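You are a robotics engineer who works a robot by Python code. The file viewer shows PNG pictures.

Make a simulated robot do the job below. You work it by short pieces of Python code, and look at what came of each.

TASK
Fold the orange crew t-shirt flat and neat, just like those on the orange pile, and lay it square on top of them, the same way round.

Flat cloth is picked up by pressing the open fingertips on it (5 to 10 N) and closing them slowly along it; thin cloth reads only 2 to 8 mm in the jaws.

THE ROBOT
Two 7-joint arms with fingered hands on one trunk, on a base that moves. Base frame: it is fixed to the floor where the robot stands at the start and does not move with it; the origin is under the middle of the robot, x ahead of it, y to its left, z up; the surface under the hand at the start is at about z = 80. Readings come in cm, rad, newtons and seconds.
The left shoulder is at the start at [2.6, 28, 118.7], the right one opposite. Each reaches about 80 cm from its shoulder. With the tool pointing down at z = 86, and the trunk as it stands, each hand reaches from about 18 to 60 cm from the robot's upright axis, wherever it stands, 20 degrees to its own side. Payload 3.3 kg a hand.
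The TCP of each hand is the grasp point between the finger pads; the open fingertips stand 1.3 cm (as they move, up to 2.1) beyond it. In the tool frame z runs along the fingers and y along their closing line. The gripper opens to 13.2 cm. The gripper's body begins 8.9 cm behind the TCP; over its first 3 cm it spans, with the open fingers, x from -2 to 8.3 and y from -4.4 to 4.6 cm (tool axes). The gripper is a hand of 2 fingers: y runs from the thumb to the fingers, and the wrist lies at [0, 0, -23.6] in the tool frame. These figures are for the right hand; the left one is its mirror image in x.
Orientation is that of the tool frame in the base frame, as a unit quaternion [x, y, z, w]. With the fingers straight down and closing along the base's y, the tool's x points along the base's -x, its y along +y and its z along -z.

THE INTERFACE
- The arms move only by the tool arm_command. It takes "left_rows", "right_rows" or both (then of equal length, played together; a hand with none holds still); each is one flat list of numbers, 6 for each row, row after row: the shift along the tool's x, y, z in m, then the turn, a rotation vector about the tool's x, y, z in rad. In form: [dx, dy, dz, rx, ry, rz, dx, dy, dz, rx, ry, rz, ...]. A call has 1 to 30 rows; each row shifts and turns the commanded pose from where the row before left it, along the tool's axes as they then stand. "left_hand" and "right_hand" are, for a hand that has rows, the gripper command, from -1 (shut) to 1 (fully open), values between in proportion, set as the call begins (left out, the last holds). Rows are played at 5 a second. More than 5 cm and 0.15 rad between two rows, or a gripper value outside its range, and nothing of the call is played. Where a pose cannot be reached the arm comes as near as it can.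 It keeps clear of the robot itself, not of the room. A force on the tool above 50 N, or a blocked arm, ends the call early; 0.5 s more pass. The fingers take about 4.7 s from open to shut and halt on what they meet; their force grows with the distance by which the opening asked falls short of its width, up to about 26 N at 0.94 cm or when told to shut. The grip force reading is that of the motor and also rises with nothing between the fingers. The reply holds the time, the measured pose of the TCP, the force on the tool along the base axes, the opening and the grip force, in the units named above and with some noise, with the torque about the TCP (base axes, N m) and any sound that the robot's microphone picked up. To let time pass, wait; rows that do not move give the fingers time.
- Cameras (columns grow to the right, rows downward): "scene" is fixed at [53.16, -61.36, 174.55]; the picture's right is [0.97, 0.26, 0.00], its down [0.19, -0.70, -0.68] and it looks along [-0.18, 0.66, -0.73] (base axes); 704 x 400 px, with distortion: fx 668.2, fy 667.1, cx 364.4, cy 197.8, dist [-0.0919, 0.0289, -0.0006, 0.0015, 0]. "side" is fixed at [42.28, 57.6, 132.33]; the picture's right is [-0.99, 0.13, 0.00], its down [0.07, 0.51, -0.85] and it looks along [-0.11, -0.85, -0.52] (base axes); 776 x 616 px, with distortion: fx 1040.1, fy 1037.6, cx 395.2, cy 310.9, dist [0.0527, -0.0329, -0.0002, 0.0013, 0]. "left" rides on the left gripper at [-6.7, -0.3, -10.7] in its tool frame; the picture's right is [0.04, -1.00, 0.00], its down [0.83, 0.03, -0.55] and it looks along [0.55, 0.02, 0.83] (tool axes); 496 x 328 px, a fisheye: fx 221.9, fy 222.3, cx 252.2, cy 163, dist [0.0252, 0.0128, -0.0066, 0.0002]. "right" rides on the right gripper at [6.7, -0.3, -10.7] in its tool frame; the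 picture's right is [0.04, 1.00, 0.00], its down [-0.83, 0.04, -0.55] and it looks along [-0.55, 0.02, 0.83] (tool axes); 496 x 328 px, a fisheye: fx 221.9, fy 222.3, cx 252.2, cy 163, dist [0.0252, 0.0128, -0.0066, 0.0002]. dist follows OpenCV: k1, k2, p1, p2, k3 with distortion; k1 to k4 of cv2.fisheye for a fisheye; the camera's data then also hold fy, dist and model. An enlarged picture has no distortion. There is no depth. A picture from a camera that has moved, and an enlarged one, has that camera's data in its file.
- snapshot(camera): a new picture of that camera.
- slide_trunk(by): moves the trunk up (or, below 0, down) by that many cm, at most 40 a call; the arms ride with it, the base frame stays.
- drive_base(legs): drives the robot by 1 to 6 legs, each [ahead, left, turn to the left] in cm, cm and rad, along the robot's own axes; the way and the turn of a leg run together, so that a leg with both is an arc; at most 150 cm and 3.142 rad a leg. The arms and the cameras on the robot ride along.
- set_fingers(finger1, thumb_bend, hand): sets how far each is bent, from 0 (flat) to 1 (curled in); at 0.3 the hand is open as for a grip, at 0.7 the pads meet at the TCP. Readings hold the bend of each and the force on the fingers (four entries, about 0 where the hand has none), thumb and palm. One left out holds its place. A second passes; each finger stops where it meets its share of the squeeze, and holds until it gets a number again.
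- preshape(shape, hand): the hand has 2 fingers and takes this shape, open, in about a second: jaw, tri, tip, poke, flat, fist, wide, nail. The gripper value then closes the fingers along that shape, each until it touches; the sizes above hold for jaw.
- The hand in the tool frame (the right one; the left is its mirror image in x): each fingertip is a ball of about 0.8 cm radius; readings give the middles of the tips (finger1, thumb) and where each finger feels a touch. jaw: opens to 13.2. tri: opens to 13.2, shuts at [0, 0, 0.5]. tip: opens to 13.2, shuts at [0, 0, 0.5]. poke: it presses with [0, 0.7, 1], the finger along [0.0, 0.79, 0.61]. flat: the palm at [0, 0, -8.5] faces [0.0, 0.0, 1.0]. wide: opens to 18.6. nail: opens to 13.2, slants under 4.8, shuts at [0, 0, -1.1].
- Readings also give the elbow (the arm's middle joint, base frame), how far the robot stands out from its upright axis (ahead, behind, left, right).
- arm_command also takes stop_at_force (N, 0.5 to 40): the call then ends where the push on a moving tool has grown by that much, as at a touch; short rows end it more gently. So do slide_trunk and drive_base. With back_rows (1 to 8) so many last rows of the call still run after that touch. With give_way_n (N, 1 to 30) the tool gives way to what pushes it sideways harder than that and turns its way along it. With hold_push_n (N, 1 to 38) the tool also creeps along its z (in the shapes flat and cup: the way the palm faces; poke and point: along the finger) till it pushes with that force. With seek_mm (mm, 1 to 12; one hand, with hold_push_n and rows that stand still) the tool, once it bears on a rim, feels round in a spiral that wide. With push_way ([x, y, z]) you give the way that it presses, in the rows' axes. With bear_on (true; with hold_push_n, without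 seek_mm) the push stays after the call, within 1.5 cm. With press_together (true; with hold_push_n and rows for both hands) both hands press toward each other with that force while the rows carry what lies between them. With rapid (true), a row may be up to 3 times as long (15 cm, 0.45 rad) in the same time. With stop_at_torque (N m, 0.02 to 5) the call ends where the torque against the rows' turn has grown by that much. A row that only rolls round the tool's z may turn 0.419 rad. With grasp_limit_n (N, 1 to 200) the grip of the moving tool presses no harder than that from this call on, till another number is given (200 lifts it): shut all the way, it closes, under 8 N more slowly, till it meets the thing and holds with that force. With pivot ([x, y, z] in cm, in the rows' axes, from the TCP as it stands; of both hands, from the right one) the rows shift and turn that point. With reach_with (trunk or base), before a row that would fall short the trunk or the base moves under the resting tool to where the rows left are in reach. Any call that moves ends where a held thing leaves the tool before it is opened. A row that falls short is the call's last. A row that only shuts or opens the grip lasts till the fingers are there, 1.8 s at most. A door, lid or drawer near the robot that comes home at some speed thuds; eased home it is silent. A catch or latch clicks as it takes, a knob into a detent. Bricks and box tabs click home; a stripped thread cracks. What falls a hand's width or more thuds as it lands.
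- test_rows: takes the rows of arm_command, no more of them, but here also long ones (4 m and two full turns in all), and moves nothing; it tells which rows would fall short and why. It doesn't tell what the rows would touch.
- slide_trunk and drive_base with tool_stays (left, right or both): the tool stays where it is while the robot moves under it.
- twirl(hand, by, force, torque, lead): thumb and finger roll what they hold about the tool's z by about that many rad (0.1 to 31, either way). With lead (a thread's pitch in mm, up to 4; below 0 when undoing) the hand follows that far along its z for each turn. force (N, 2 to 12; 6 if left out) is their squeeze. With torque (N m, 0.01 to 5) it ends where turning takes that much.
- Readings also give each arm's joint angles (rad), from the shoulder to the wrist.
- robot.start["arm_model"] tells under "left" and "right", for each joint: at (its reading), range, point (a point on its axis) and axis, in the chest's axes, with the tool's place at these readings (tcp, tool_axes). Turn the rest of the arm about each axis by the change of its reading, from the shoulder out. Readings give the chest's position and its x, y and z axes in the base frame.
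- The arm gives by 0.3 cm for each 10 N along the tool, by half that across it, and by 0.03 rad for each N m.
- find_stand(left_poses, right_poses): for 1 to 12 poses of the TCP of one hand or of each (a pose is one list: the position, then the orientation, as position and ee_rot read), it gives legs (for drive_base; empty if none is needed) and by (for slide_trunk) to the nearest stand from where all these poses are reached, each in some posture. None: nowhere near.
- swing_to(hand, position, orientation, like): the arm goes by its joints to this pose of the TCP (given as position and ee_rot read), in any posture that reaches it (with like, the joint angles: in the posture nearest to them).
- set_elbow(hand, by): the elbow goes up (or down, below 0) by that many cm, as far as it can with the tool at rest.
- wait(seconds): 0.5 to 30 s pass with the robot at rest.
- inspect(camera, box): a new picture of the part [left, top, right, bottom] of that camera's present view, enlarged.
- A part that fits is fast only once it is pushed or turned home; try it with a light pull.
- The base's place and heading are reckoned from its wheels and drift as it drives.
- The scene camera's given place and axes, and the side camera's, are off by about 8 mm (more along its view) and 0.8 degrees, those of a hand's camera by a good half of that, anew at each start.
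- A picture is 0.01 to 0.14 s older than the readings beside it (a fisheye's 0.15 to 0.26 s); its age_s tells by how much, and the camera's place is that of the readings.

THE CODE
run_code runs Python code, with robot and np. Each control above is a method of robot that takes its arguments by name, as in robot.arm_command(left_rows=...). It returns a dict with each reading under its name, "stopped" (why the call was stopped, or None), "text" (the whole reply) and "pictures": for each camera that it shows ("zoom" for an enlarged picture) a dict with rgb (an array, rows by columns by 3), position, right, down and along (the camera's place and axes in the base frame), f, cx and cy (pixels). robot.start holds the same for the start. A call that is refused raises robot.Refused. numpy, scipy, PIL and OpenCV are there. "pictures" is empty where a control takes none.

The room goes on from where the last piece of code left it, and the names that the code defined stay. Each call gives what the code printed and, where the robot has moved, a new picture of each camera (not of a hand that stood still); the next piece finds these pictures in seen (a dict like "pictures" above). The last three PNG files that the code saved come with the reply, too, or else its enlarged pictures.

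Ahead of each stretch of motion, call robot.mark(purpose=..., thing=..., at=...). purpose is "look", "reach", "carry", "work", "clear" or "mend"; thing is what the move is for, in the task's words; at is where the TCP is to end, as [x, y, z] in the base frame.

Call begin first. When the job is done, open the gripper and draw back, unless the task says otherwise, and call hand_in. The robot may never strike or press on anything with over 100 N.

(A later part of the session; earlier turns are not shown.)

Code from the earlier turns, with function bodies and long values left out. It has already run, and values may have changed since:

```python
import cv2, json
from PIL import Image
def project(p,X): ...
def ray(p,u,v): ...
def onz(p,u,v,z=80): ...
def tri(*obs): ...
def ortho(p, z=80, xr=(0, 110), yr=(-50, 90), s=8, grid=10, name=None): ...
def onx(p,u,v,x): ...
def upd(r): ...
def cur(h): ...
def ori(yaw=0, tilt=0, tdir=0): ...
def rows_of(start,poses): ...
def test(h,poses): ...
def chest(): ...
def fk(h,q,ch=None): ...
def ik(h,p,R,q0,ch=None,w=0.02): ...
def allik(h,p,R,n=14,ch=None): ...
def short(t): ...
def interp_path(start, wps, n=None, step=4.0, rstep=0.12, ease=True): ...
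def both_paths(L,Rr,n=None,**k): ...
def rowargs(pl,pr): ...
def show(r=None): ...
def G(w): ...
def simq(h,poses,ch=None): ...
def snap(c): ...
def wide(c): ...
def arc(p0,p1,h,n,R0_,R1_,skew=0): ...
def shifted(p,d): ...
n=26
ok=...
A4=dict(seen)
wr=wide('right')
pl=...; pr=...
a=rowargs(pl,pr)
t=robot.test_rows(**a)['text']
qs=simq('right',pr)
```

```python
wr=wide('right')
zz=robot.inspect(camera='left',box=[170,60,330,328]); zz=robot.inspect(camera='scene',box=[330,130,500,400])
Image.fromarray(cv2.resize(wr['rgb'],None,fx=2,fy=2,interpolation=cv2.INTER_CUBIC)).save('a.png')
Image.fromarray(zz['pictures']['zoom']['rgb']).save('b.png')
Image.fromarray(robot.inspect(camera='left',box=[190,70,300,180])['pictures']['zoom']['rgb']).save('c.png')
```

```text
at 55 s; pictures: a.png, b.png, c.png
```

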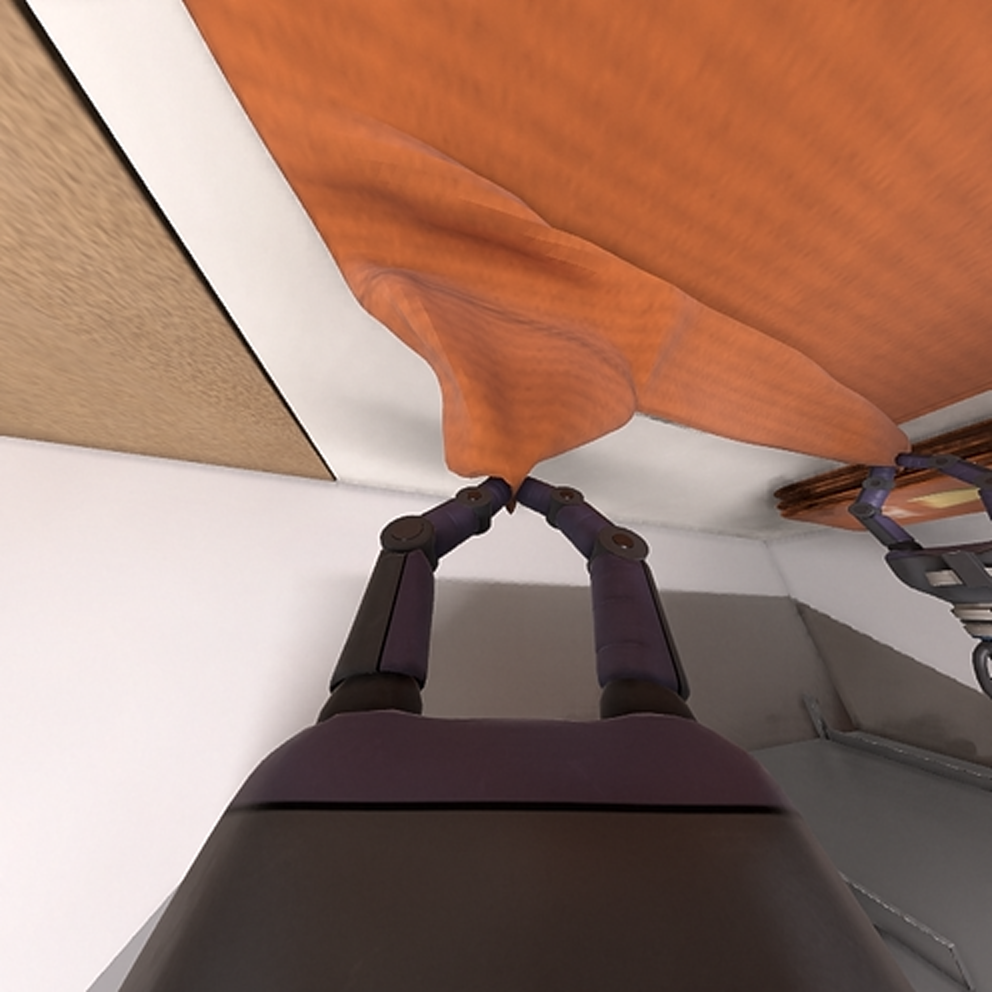

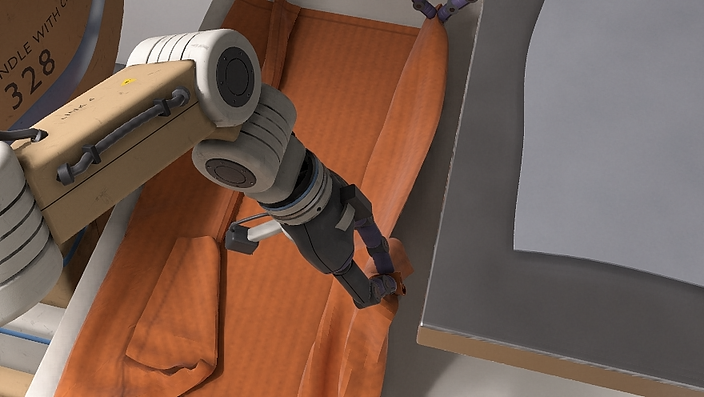

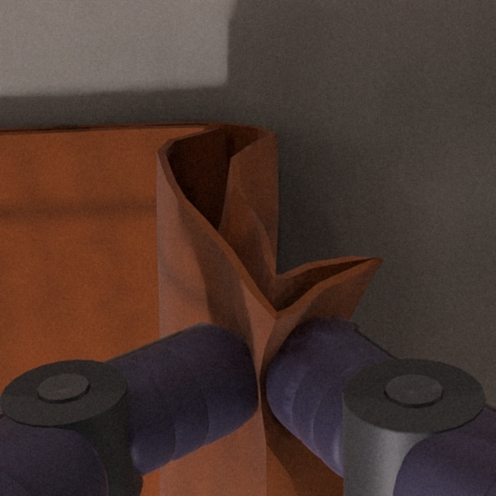

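```python
robot.mark(purpose='mend',thing='orange crew t-shirt, far fold too deep',at=[58,-12,94])
pl,pr=both_paths([([50.4,37.1,85.0],ori(90))],[([58.0,-12,94.0],ori(22,35,22))],n=7)
a=rowargs(pl,pr); t=robot.test_rows(**a)['text']; print(short(t))
if t.startswith('every'):
    r=upd(robot.arm_command(**a)); show(r)
    wr=wide('right')
```

```text
every row is in reach
stopped: None t 57.8 base [-0.98, 4.31, 0.003] chest [0.61, 4.02, 112.57]
left [50.41, 37.15, 85.02] F [-0.1, -0.4, 0.0] w 0.0 gf 25.5 q [ 1.93  0.37 -2.27  1.01 -1.21  0.55 -0.93] el [29.2, 40.5, 119.4]
right [57.96, -11.99, 94.0] F [0.2, 0.9, -0.9] w 0.34 gf 11.9 q [ 2.05  0.41 -2.03  1.51 -0.86 -0.01  0.78] el [27.9, -33.2, 123.0]
at 58 s; pictures: scene, right, left, side, 111_zoom.png
```

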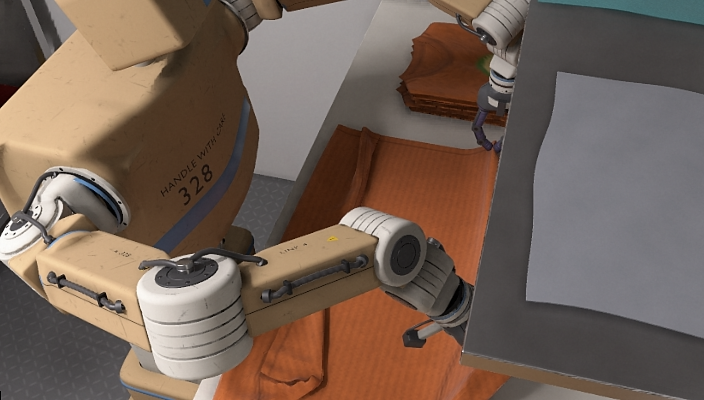

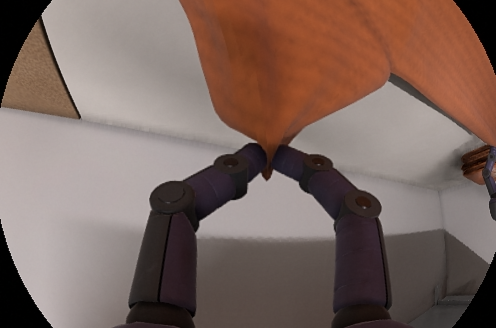

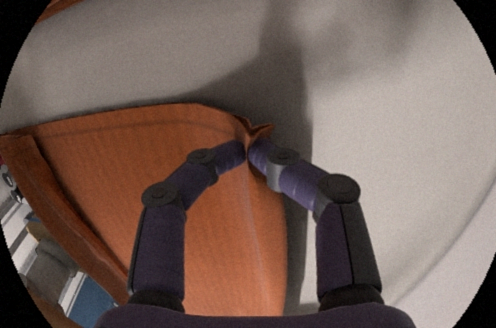

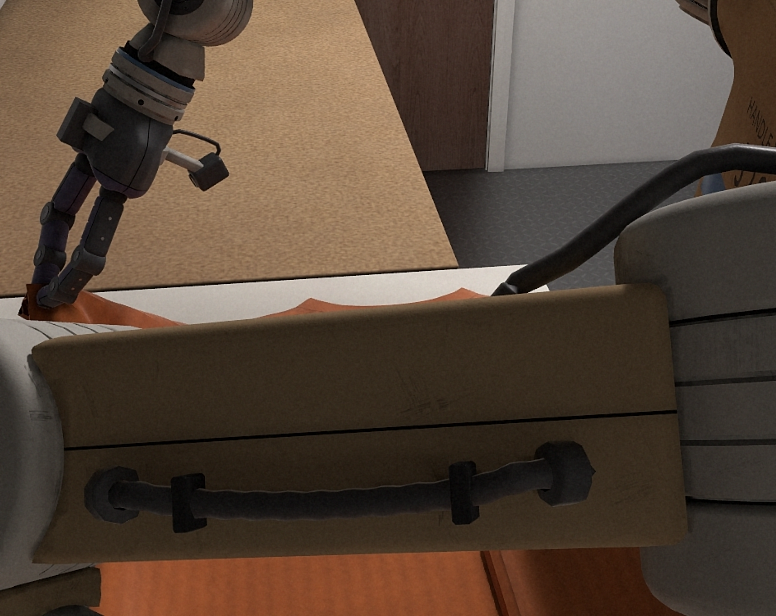

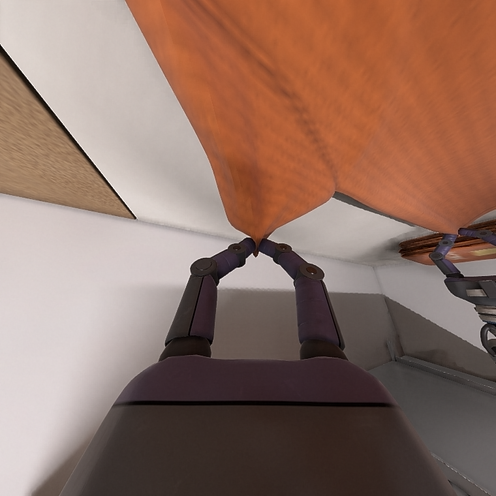

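```python
pl,pr=both_paths([([47.5,37.1,86.2],ori(90)),([44.3,37.1,86.3],ori(90)),([41.8,37.1,85.0],ori(90)),([40.3,37.1,82.9],ori(90))],
                 [([50,-12.2,95.5],ori(18,35,18)),([42,-12.4,94.5],ori(14,32,14)),([35,-12.5,90],ori(10,26,10)),([30.5,-12.5,84.0],ori(5,20,5))],n=18)
a=rowargs(pl,pr); t=robot.test_rows(**a)['text']; print(short(t))
if t.startswith('every'):
    robot.mark(purpose='work',thing='orange crew t-shirt, fold the far side in',at=[30.5,-12.5,84.0])
    r=upd(robot.arm_command(**a)); show(r)
    wr=wide('right'); sc=snap('scene'); sd=snap('side')
    ortho(sc,z=80.7,xr=(5,60),yr=(-35,50),s=12,grid=5,name='a.png')
    ortho(wr,z=80.7,xr=(5,60),yr=(-40,30),s=14,grid=5,name='b.png')
    ortho(sd,z=80.7,xr=(5,60),yr=(-40,15),s=14,grid=5,name='c.png');
```

```text
every row is in reach
stopped: None t 62.5 base [-0.99, 4.31, 0.003] chest [0.5, 4.08, 112.53]
left [40.28, 37.18, 82.89] F [0.0, -0.3, 0.0] w 0.0 gf 26.3 q [ 2.    0.7  -2.15  1.72 -1.21  0.23 -0.59] el [24.7, 49.0, 119.9]
right [30.53, -12.53, 83.92] F [0.4, 0.6, -0.4] w 0.34 gf 12.0 q [ 2.07  0.21 -2.05  2.5  -1.18 -0.32  2.12] el [28.8, -27.6, 124.0]
at 63 s; pictures: scene, right, left, side, a.png, b.png, c.png
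```

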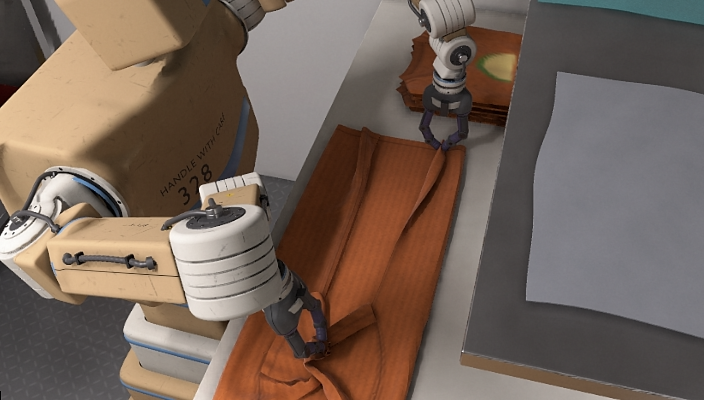

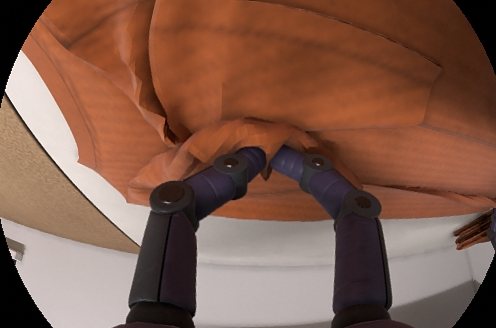

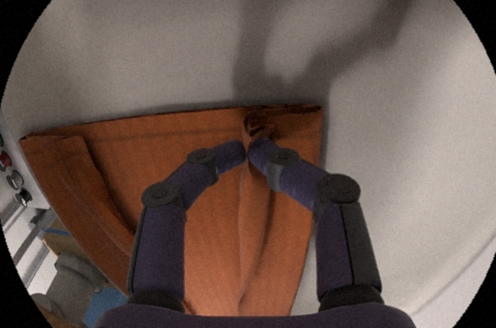

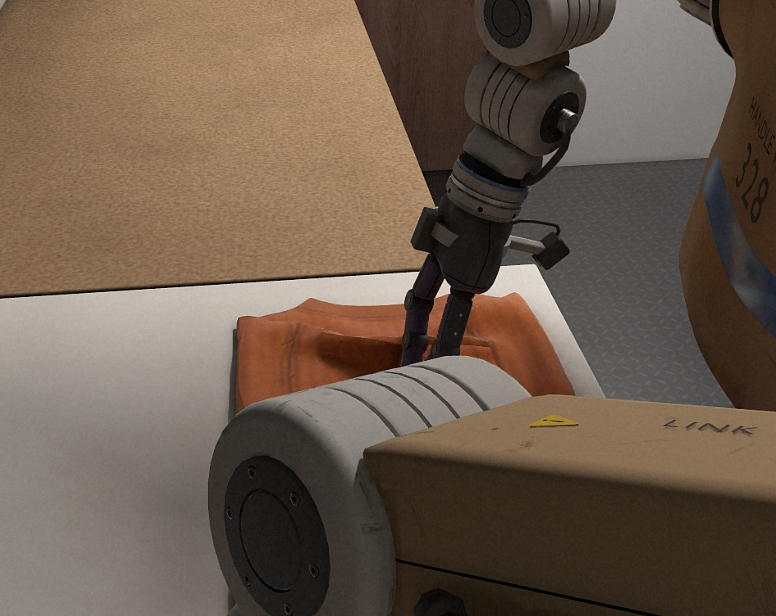

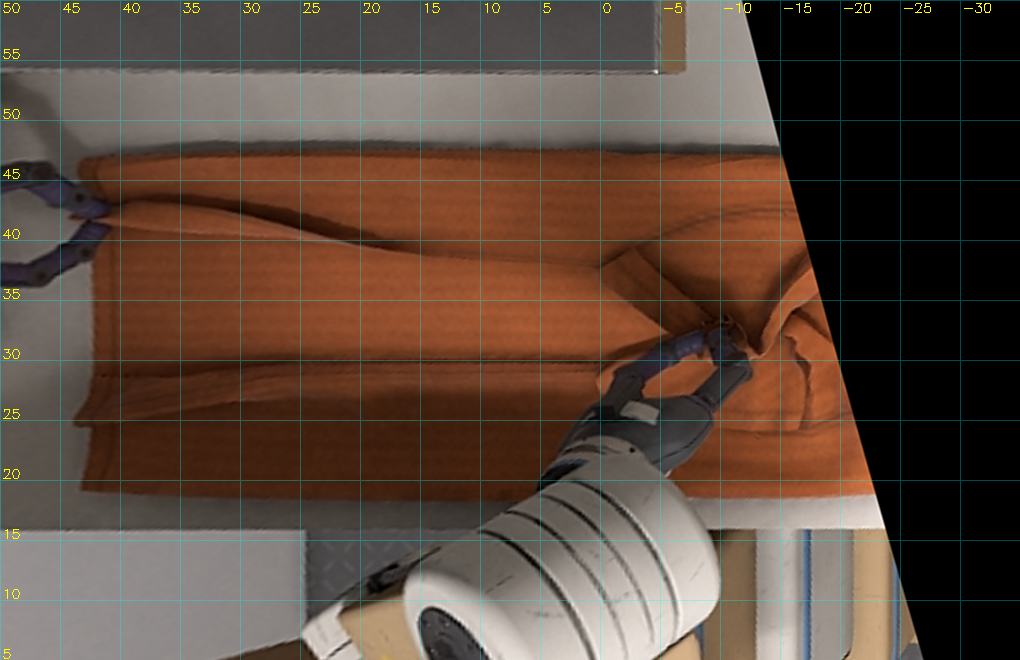

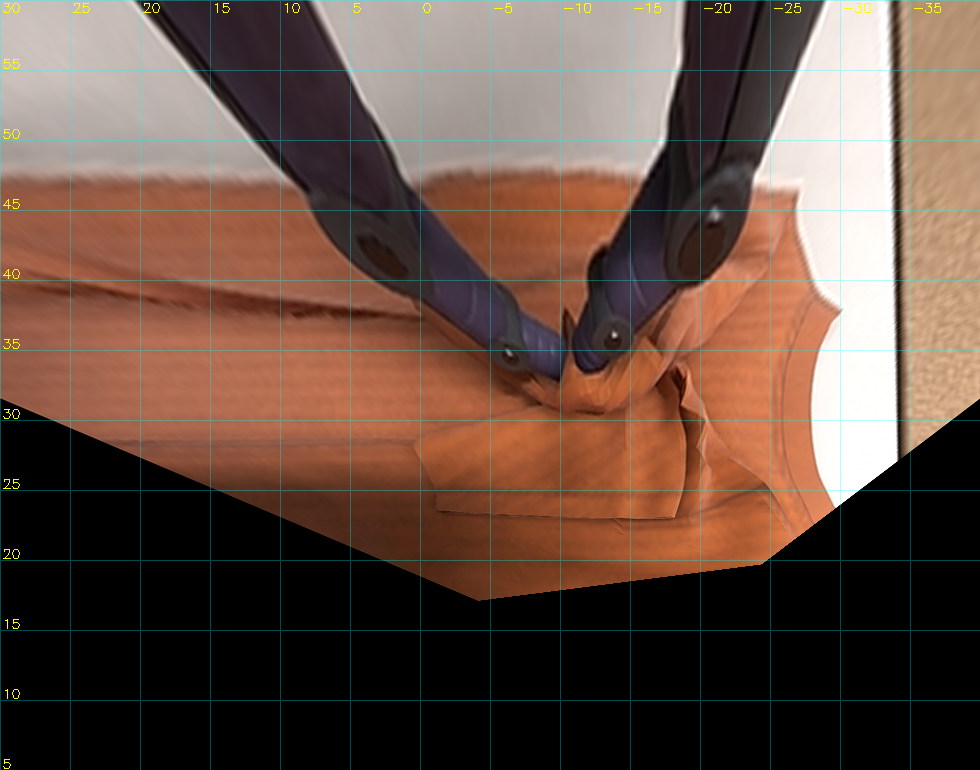

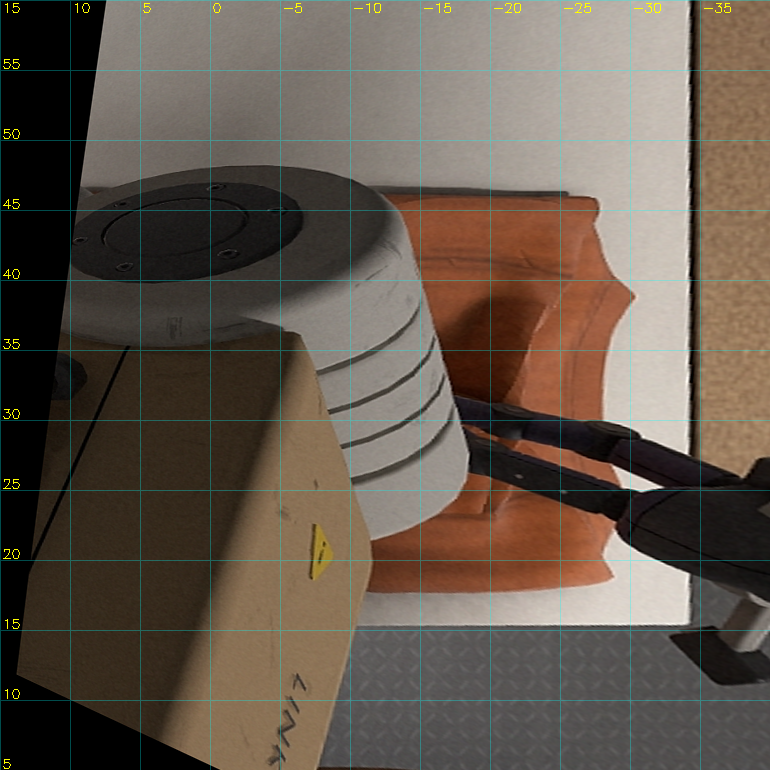

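```python
pl,pr=both_paths([([39.6,37.2,82.8],ori(90))],[([28.2,-12.3,84.0],ori(3,14,3))],n=5)
a=rowargs(pl,pr); t=robot.test_rows(**a)['text']; print(short(t))
if t.startswith('every'):
    robot.mark(purpose='work',thing='orange crew t-shirt, fold the far side in',at=[28.2,-12.3,84.0])
    r=upd(robot.arm_command(**a)); show(r)
    sc=snap('scene'); sd=snap('side')
    ortho(sc,z=80.7,xr=(5,60),yr=(-35,50),s=12,grid=5,name='a.png')
    ortho(sd,z=80.7,xr=(5,60),yr=(-40,15),s=14,grid=5,name='c.png');
    Image.fromarray(robot.inspect(camera='scene',box=[240,270,420,400])['pictures']['zoom']['rgb']).save('b.png')
```

```text
every row is in reach
stopped: None t 64.0 base [-0.98, 4.31, 0.003] chest [0.5, 4.09, 112.53]
left [39.61, 37.18, 82.81] F [0.1, -0.2, 0.2] w 0.0 gf 25.6 q [ 2.    0.72 -2.15  1.77 -1.21  0.21 -0.57] el [24.3, 49.6, 119.9]
right [28.19, -12.32, 83.94] F [0.5, 0.3, -0.5] w 0.34 gf 11.4 q [ 2.08  0.2  -2.01  2.5  -1.16 -0.18  2.17] el [28.6, -27.2, 124.4]
at 64 s; pictures: scene, right, left, side, a.png, c.png, b.png
```

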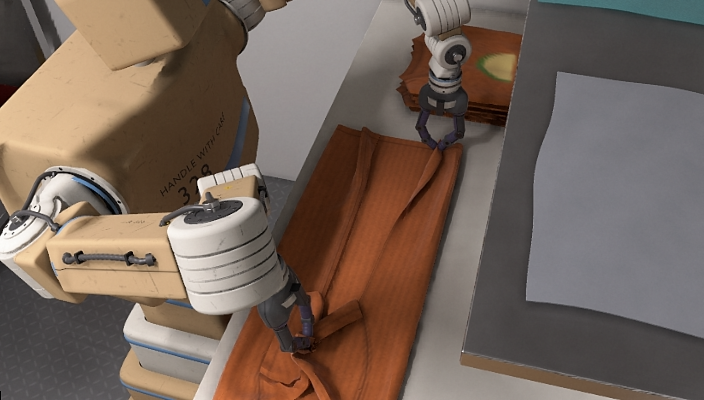

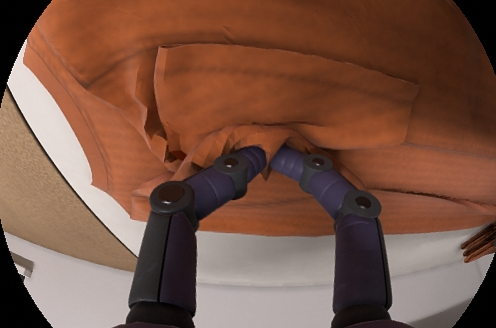

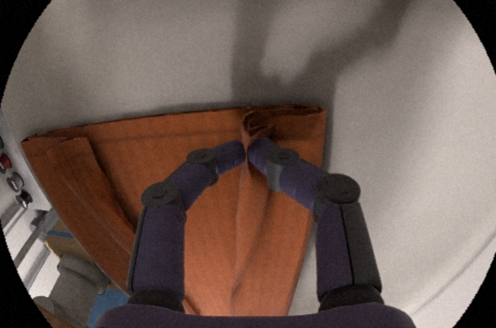

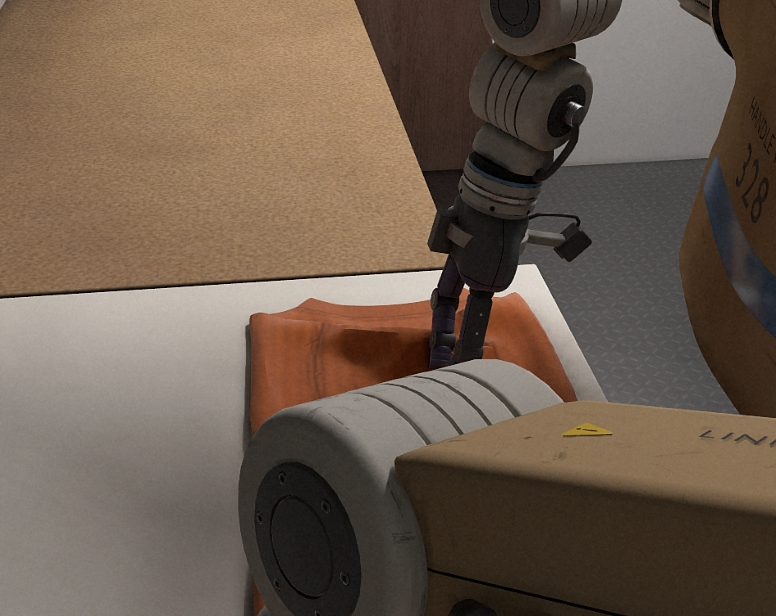

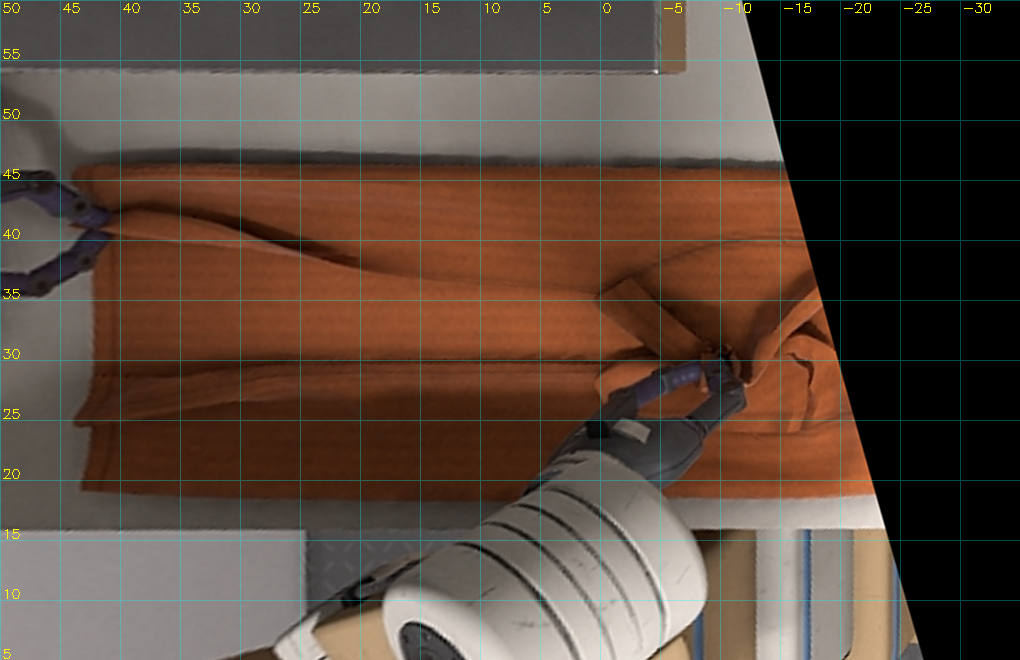

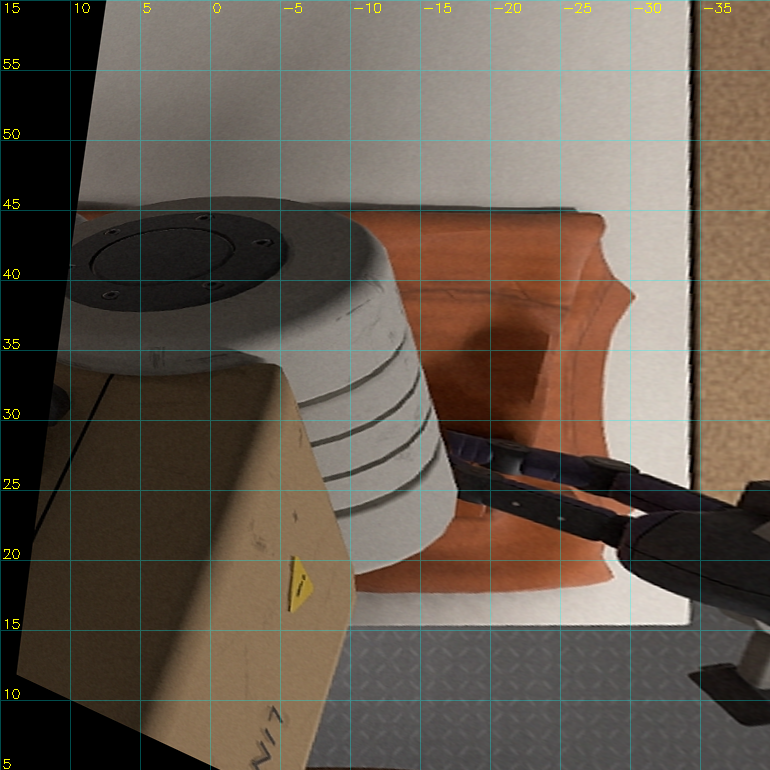

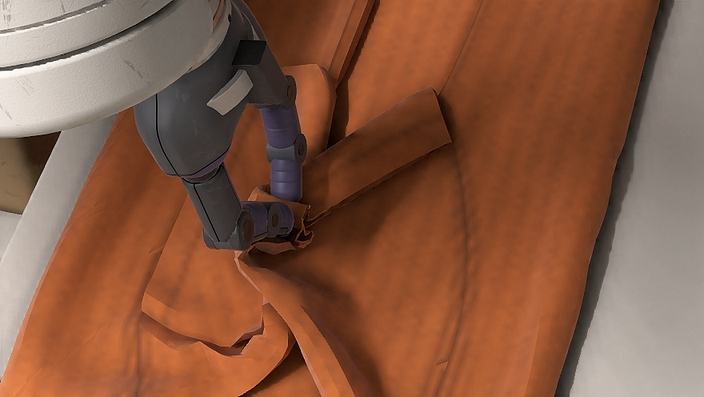

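```python
robot.mark(purpose='clear',thing='orange crew t-shirt, far side',at=[27.8,-12.3,83.8])
pl=[(np.array([x,37.2,z]),ori(90)) for x,z in [(39.5,82.8),(39.2,82.8),(38.8,82.7),(38.4,82.6),(37.9,82.5),(37.0,82.4),(35.8,82.35),(34.5,82.3),(33.3,82.3),(32.5,82.3)]]
pr=interp_path(cur('right'),[([27.8,-12.3,83.7],ori(3,12,3))],n=10)
r=upd(robot.arm_command(**rowargs(pl,pr),left_hand=G(3.0),right_hand=G(5.5))); show(r)
zz=robot.inspect(camera='scene',box=[240,270,420,400]); zz=robot.inspect(camera='left',box=[200,80,400,230]); zz=robot.inspect(camera='right',box=[130,40,380,240])
```

```text
stopped: None t 66.6 base [-0.98, 4.31, 0.003] chest [0.45, 4.11, 112.53]
left [32.51, 37.23, 82.27] F [-0.2, -0.2, -0.1] w 3.08 gf 0.1 q [ 2.03  0.88 -2.12  2.13 -1.24  0.09 -0.38] el [21.3, 53.0, 119.3]
right [27.81, -12.29, 83.74] F [0.0, 0.2, -0.1] w 5.55 gf 0.0 q [ 2.07  0.24 -2.    2.47 -1.14 -0.14  2.1 ] el [28.7, -28.3, 124.0]
at 67 s; pictures: scene, right, left, side, 126_zoom.png, 127_zoom.png, 128_zoom.png
```

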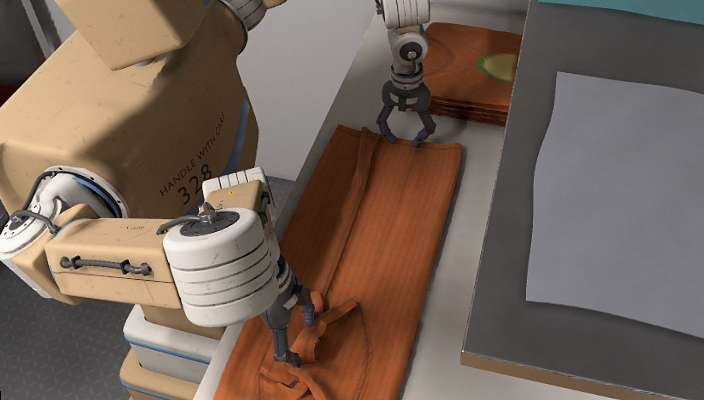

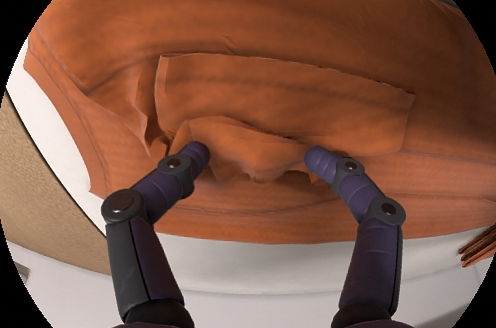

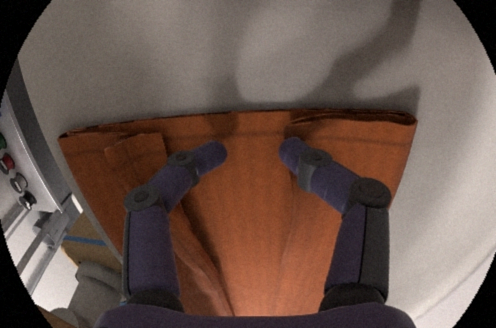

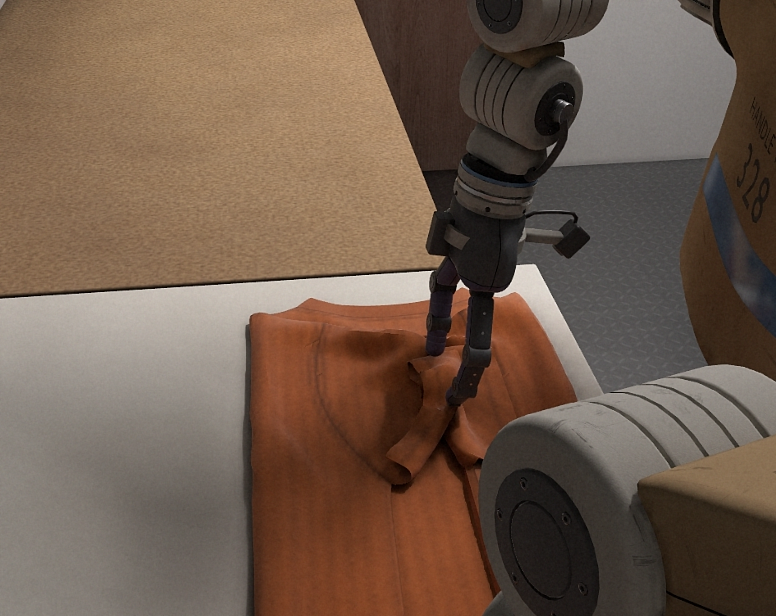

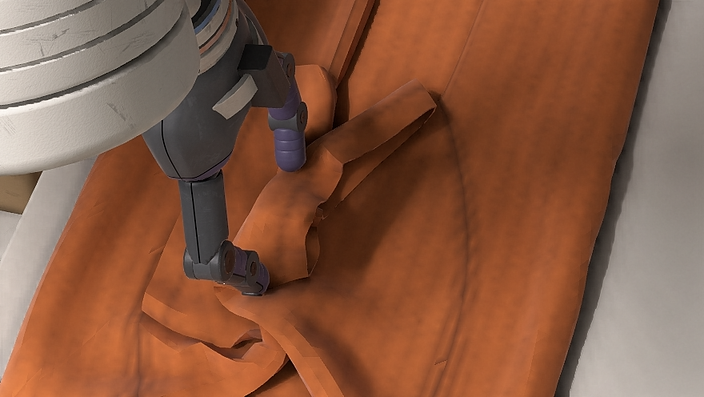

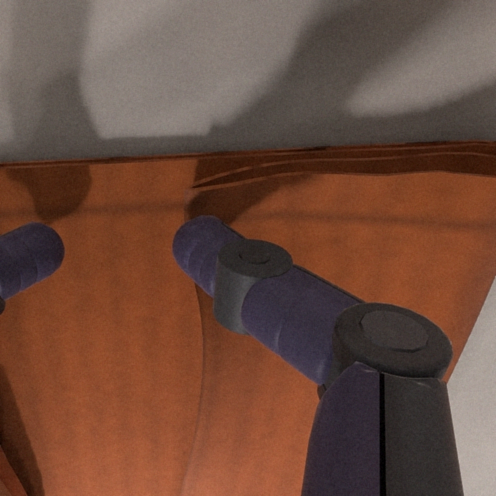

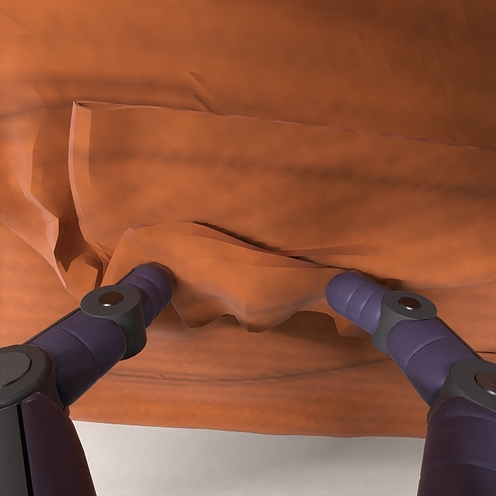

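```python
pl,pr=both_paths([([31.5,37.2,84],ori(88)),([34,36.8,89],ori(55))],[([26.5,-12.3,83.2],ori(3,7,3)),([23.5,-12.3,83.1],ori(3,-3,3)),([20.8,-12.3,83.1],ori(3,-12,3))],n=10)
a=rowargs(pl,pr); t=robot.test_rows(**a)['text']; print(short(t))
if t.startswith('every'):
    robot.mark(purpose='work',thing='orange crew t-shirt, smooth the far cuff',at=[20.8,-12.3,83.1])
    r=upd(robot.arm_command(**a)); show(r)
    zz=robot.inspect(camera='scene',box=[220,270,400,400]); zz=robot.inspect(camera='side',box=[300,270,600,520])
```

```text
every row is in reach
stopped: None t 69.0 base [-0.99, 4.31, 0.003] chest [0.45, 4.08, 112.59]
left [34.02, 36.78, 89.07] F [-0.2, -0.1, 0.0] w 3.08 gf 0.0 q [ 2.27  0.82 -2.17  2.09 -1.27  0.31 -0.99] el [20.2, 51.7, 124.3]
right [20.77, -12.39, 83.09] F [0.0, -0.6, 0.9] w 5.55 gf 0.0 q [ 2.    0.31 -2.    2.35 -1.03  0.24  1.94] el [29.0, -30.5, 122.2]
at 69 s; pictures: scene, right, left, side, 132_zoom.png, 133_zoom.png
```

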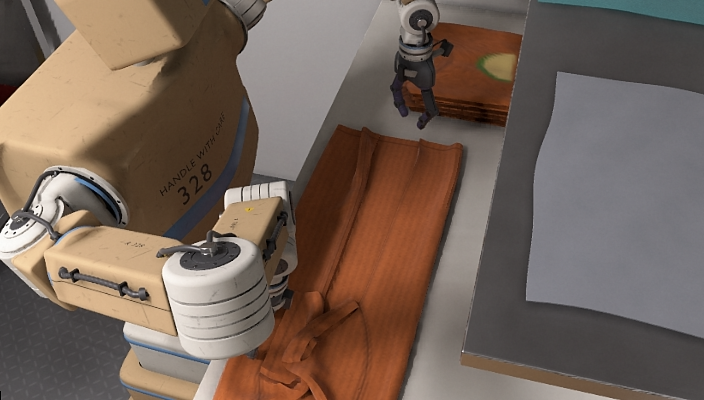

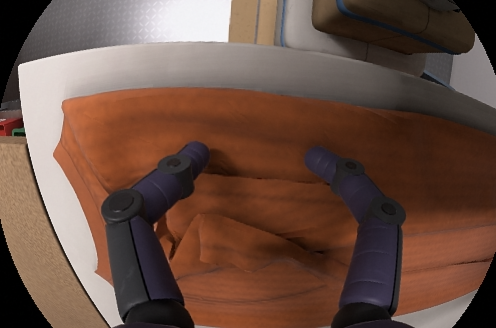

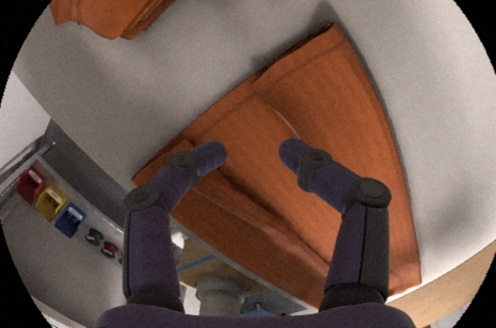

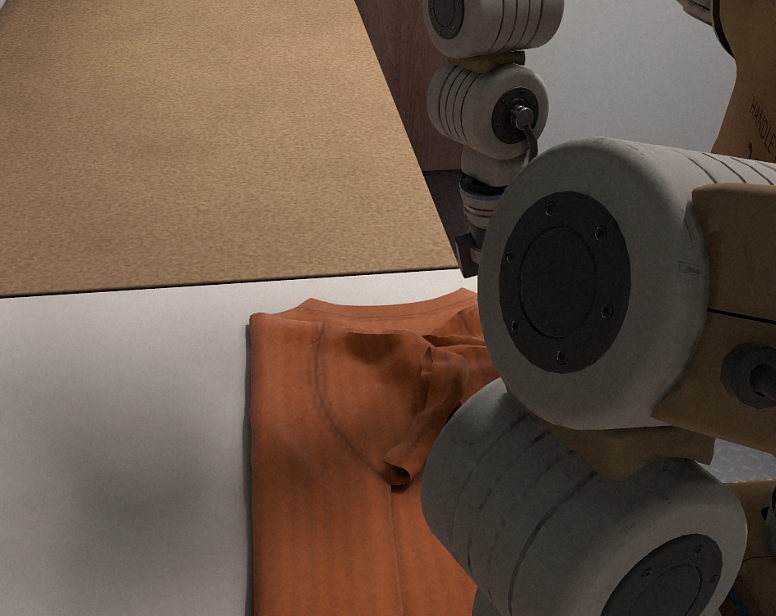

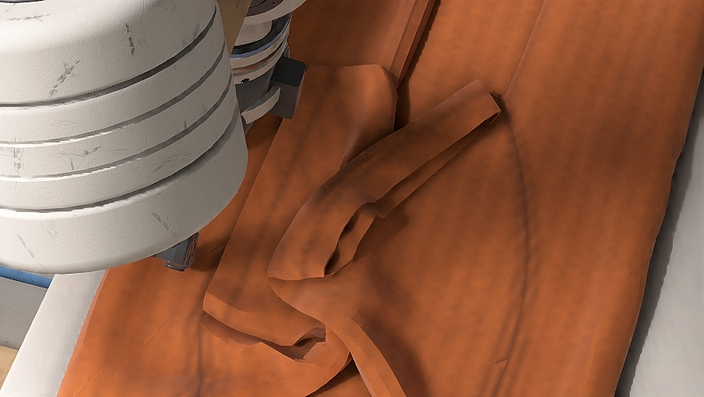

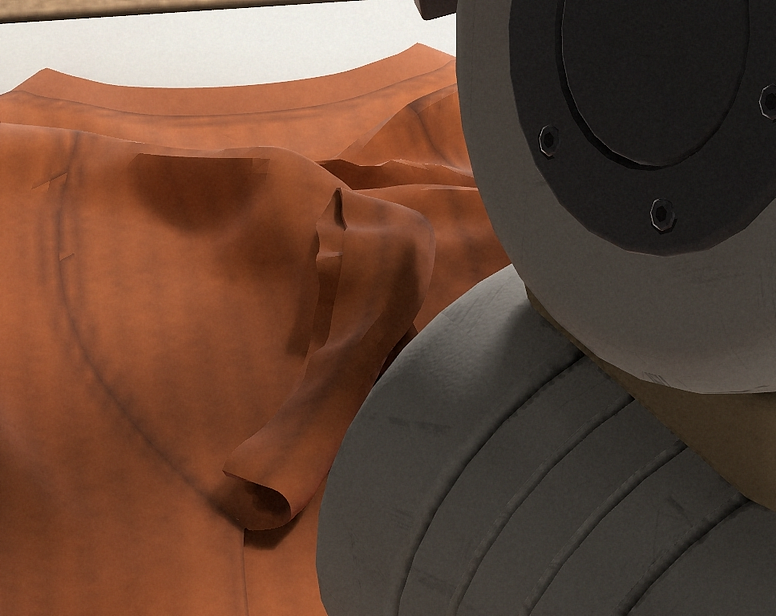

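```python
za=robot.inspect(camera='scene',box=[250,285,380,400])['pictures']['zoom']
zb=robot.inspect(camera='side',box=[330,310,490,500])['pictures']['zoom']
zc=robot.inspect(camera='right',box=[140,160,360,320])['pictures']['zoom']
```

```text
at 69 s; pictures: 135_zoom.png, 136_zoom.png, 137_zoom.png
```

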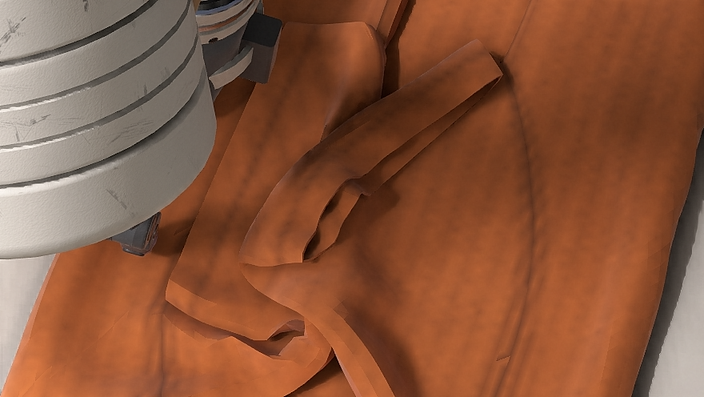

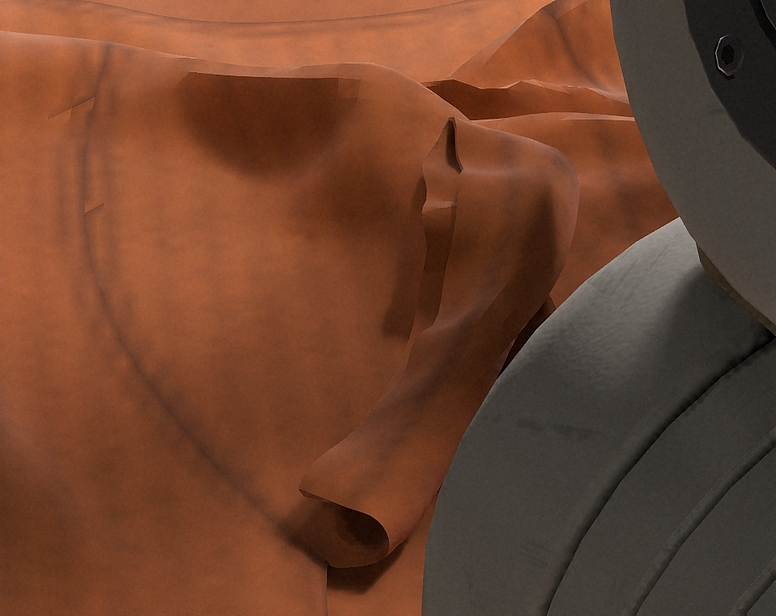

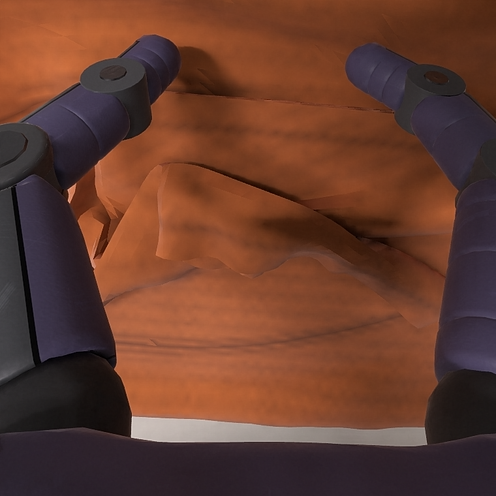

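```python
for nm,a_,b_ in [('cuff lower corner',(503,74),(299,488)),('cuff tip',(303,260),(452,117)),('flat seam mark',(504,358),(95,207)),('armpit',(502,60),(328,566)),('upper edge',(340,304),(345,78))]:
    print(nm,tri((za,*a_),(zb,*b_)))
print(tri((za,303,260),(zc,157,256)),tri((zb,452,117),(zc,157,256)),tri((zb,299,488),(zc,420,328)))
```

```text
cuff lower corner (array([35.76356323, -2.08274527, 82.79271582]), [0.56, 0.56])
cuff tip (array([ 30.08836625, -14.78382293,  84.19125727]), [0.49, 0.49])
flat seam mark (array([ 39.52947469, -15.7646013 ,  81.56321524]), [0.59, 0.59])
armpit (array([35.29436423, -0.59104689, 81.68781618]), [0.56, 0.56])
upper edge (array([ 32.54595376, -16.58841706,  84.50806853]), [0.37, 0.37])
(array([ 30.05020092, -15.05275304,  83.15067125]), [0.74, 0.74]) (array([ 29.3348788 , -15.66753109,  83.49947064]), [0.21, 0.21]) (array([34.91629137, -2.85500263, 81.97853682]), [0.28, 0.28])
at 69 s; pictures: none, as the robot has not moved
```

```python
robot.mark(purpose='mend',thing='orange crew t-shirt, rolled far cuff',at=[33,-11,83.1])
pl,pr=both_paths(None,[([22.5,-12,86.5],ori(3,-14,3)),([29,-11.3,87.5],ori(5,-24,5)),([33.5,-11,85.5],ori(8,-30,8)),([33.2,-11,83.1],ori(8,-30,8))],n=11)
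a=rowargs(pl,pr); t=robot.test_rows(**a)['text']; print(short(t))
if t.startswith('every'):
    r=upd(robot.arm_command(**a,right_hand=G(3.2))); show(r)
    zz=robot.inspect(camera='side',box=[300,270,600,520])
```

```text
every row is in reach
stopped: None t 71.6 base [-0.99, 4.31, 0.003] chest [0.53, 4.15, 112.58]
left [34.02, 36.81, 89.05] F [0.0, -0.1, 0.0] w 3.08 gf 0.1 q [ 2.27  0.82 -2.17  2.09 -1.27  0.31 -0.99] el [20.1, 51.8, 124.3]
right [33.29, -10.89, 83.05] F [0.1, -0.9, 1.3] w 3.19 gf 0.0 q [ 1.92 -0.06 -2.35  1.25 -1.16  1.    1.04] el [30.3, -20.1, 119.3]
at 72 s; pictures: scene, right, side, 140_zoom.png
```

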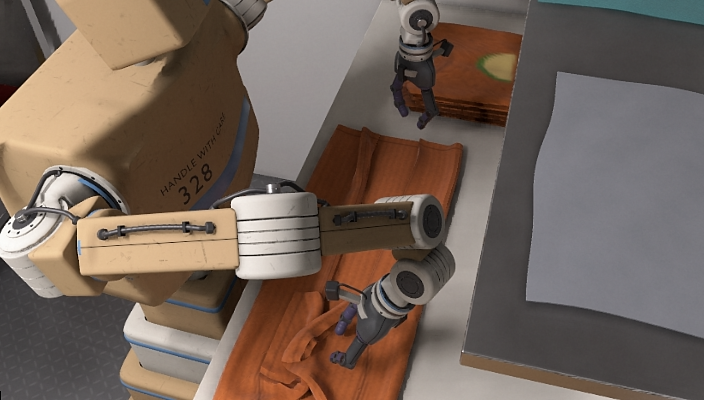

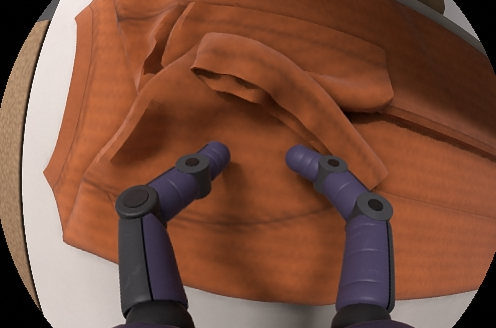

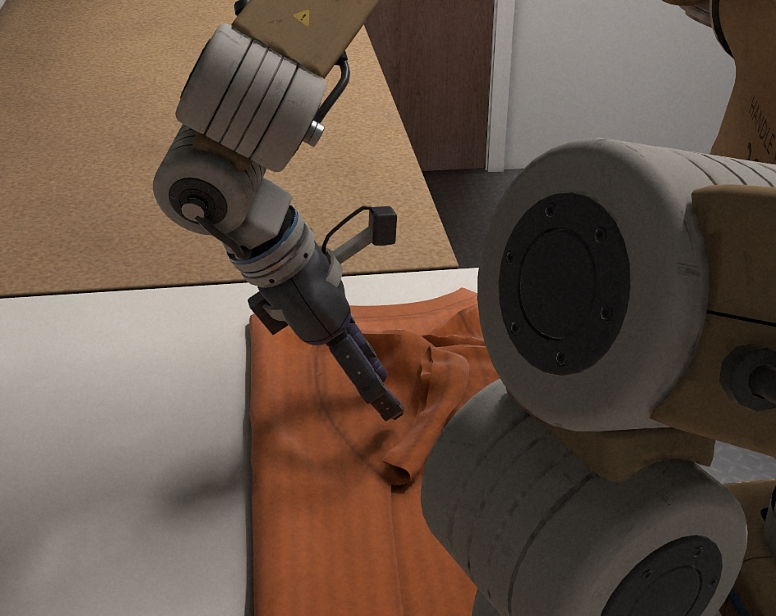

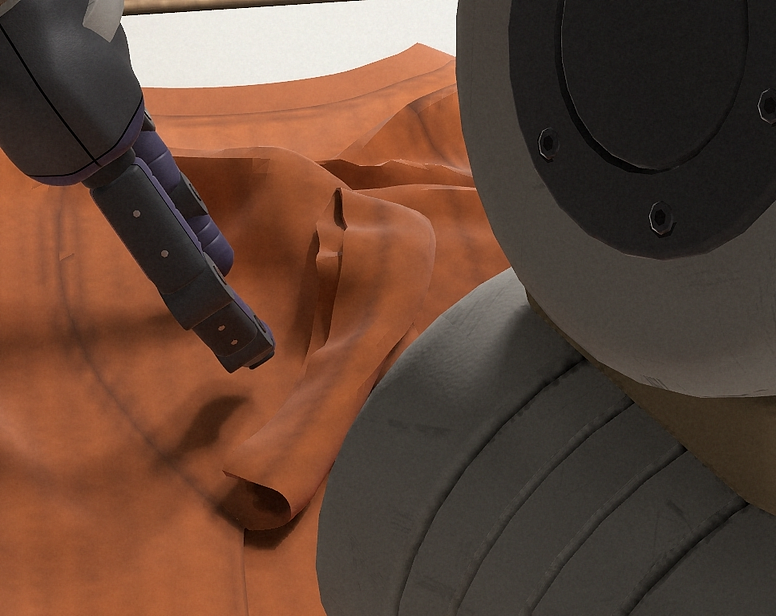

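```python
robot.mark(purpose='mend',thing='orange crew t-shirt, rolled far cuff',at=[20,-11.5,84])
pl,pr=both_paths(None,[([31.5,-11,82.55],ori(8,-30,8)),([27,-11.2,82.8],ori(8,-30,8)),([23,-11.4,83.3],ori(8,-27,8)),([19.5,-11.5,83.6],ori(8,-24,8))],n=12)
a=rowargs(pl,pr); t=robot.test_rows(**a)['text']; print(short(t))
if t.startswith('every'):
    r=upd(robot.arm_command(**a)); show(r)
    zz=robot.inspect(camera='side',box=[300,270,600,520]); zz=robot.inspect(camera='scene',box=[220,270,400,400])
```

```text
every row is in reach
stopped: None t 74.4 base [-0.99, 4.31, 0.003] chest [0.47, 4.09, 112.62]
left [34.02, 36.79, 89.05] F [-0.1, -0.1, 0.0] w 3.08 gf 0.1 q [ 2.26  0.82 -2.17  2.09 -1.27  0.31 -0.99] el [20.2, 51.8, 124.3]
right [19.39, -11.55, 83.57] F [-0.2, -0.9, 1.1] w 3.2 gf 0.1 q [ 1.93  0.27 -1.97  2.17 -1.08  0.48  1.74] el [29.8, -29.3, 120.3]
at 75 s; pictures: scene, right, side, 144_zoom.png, 145_zoom.png
```

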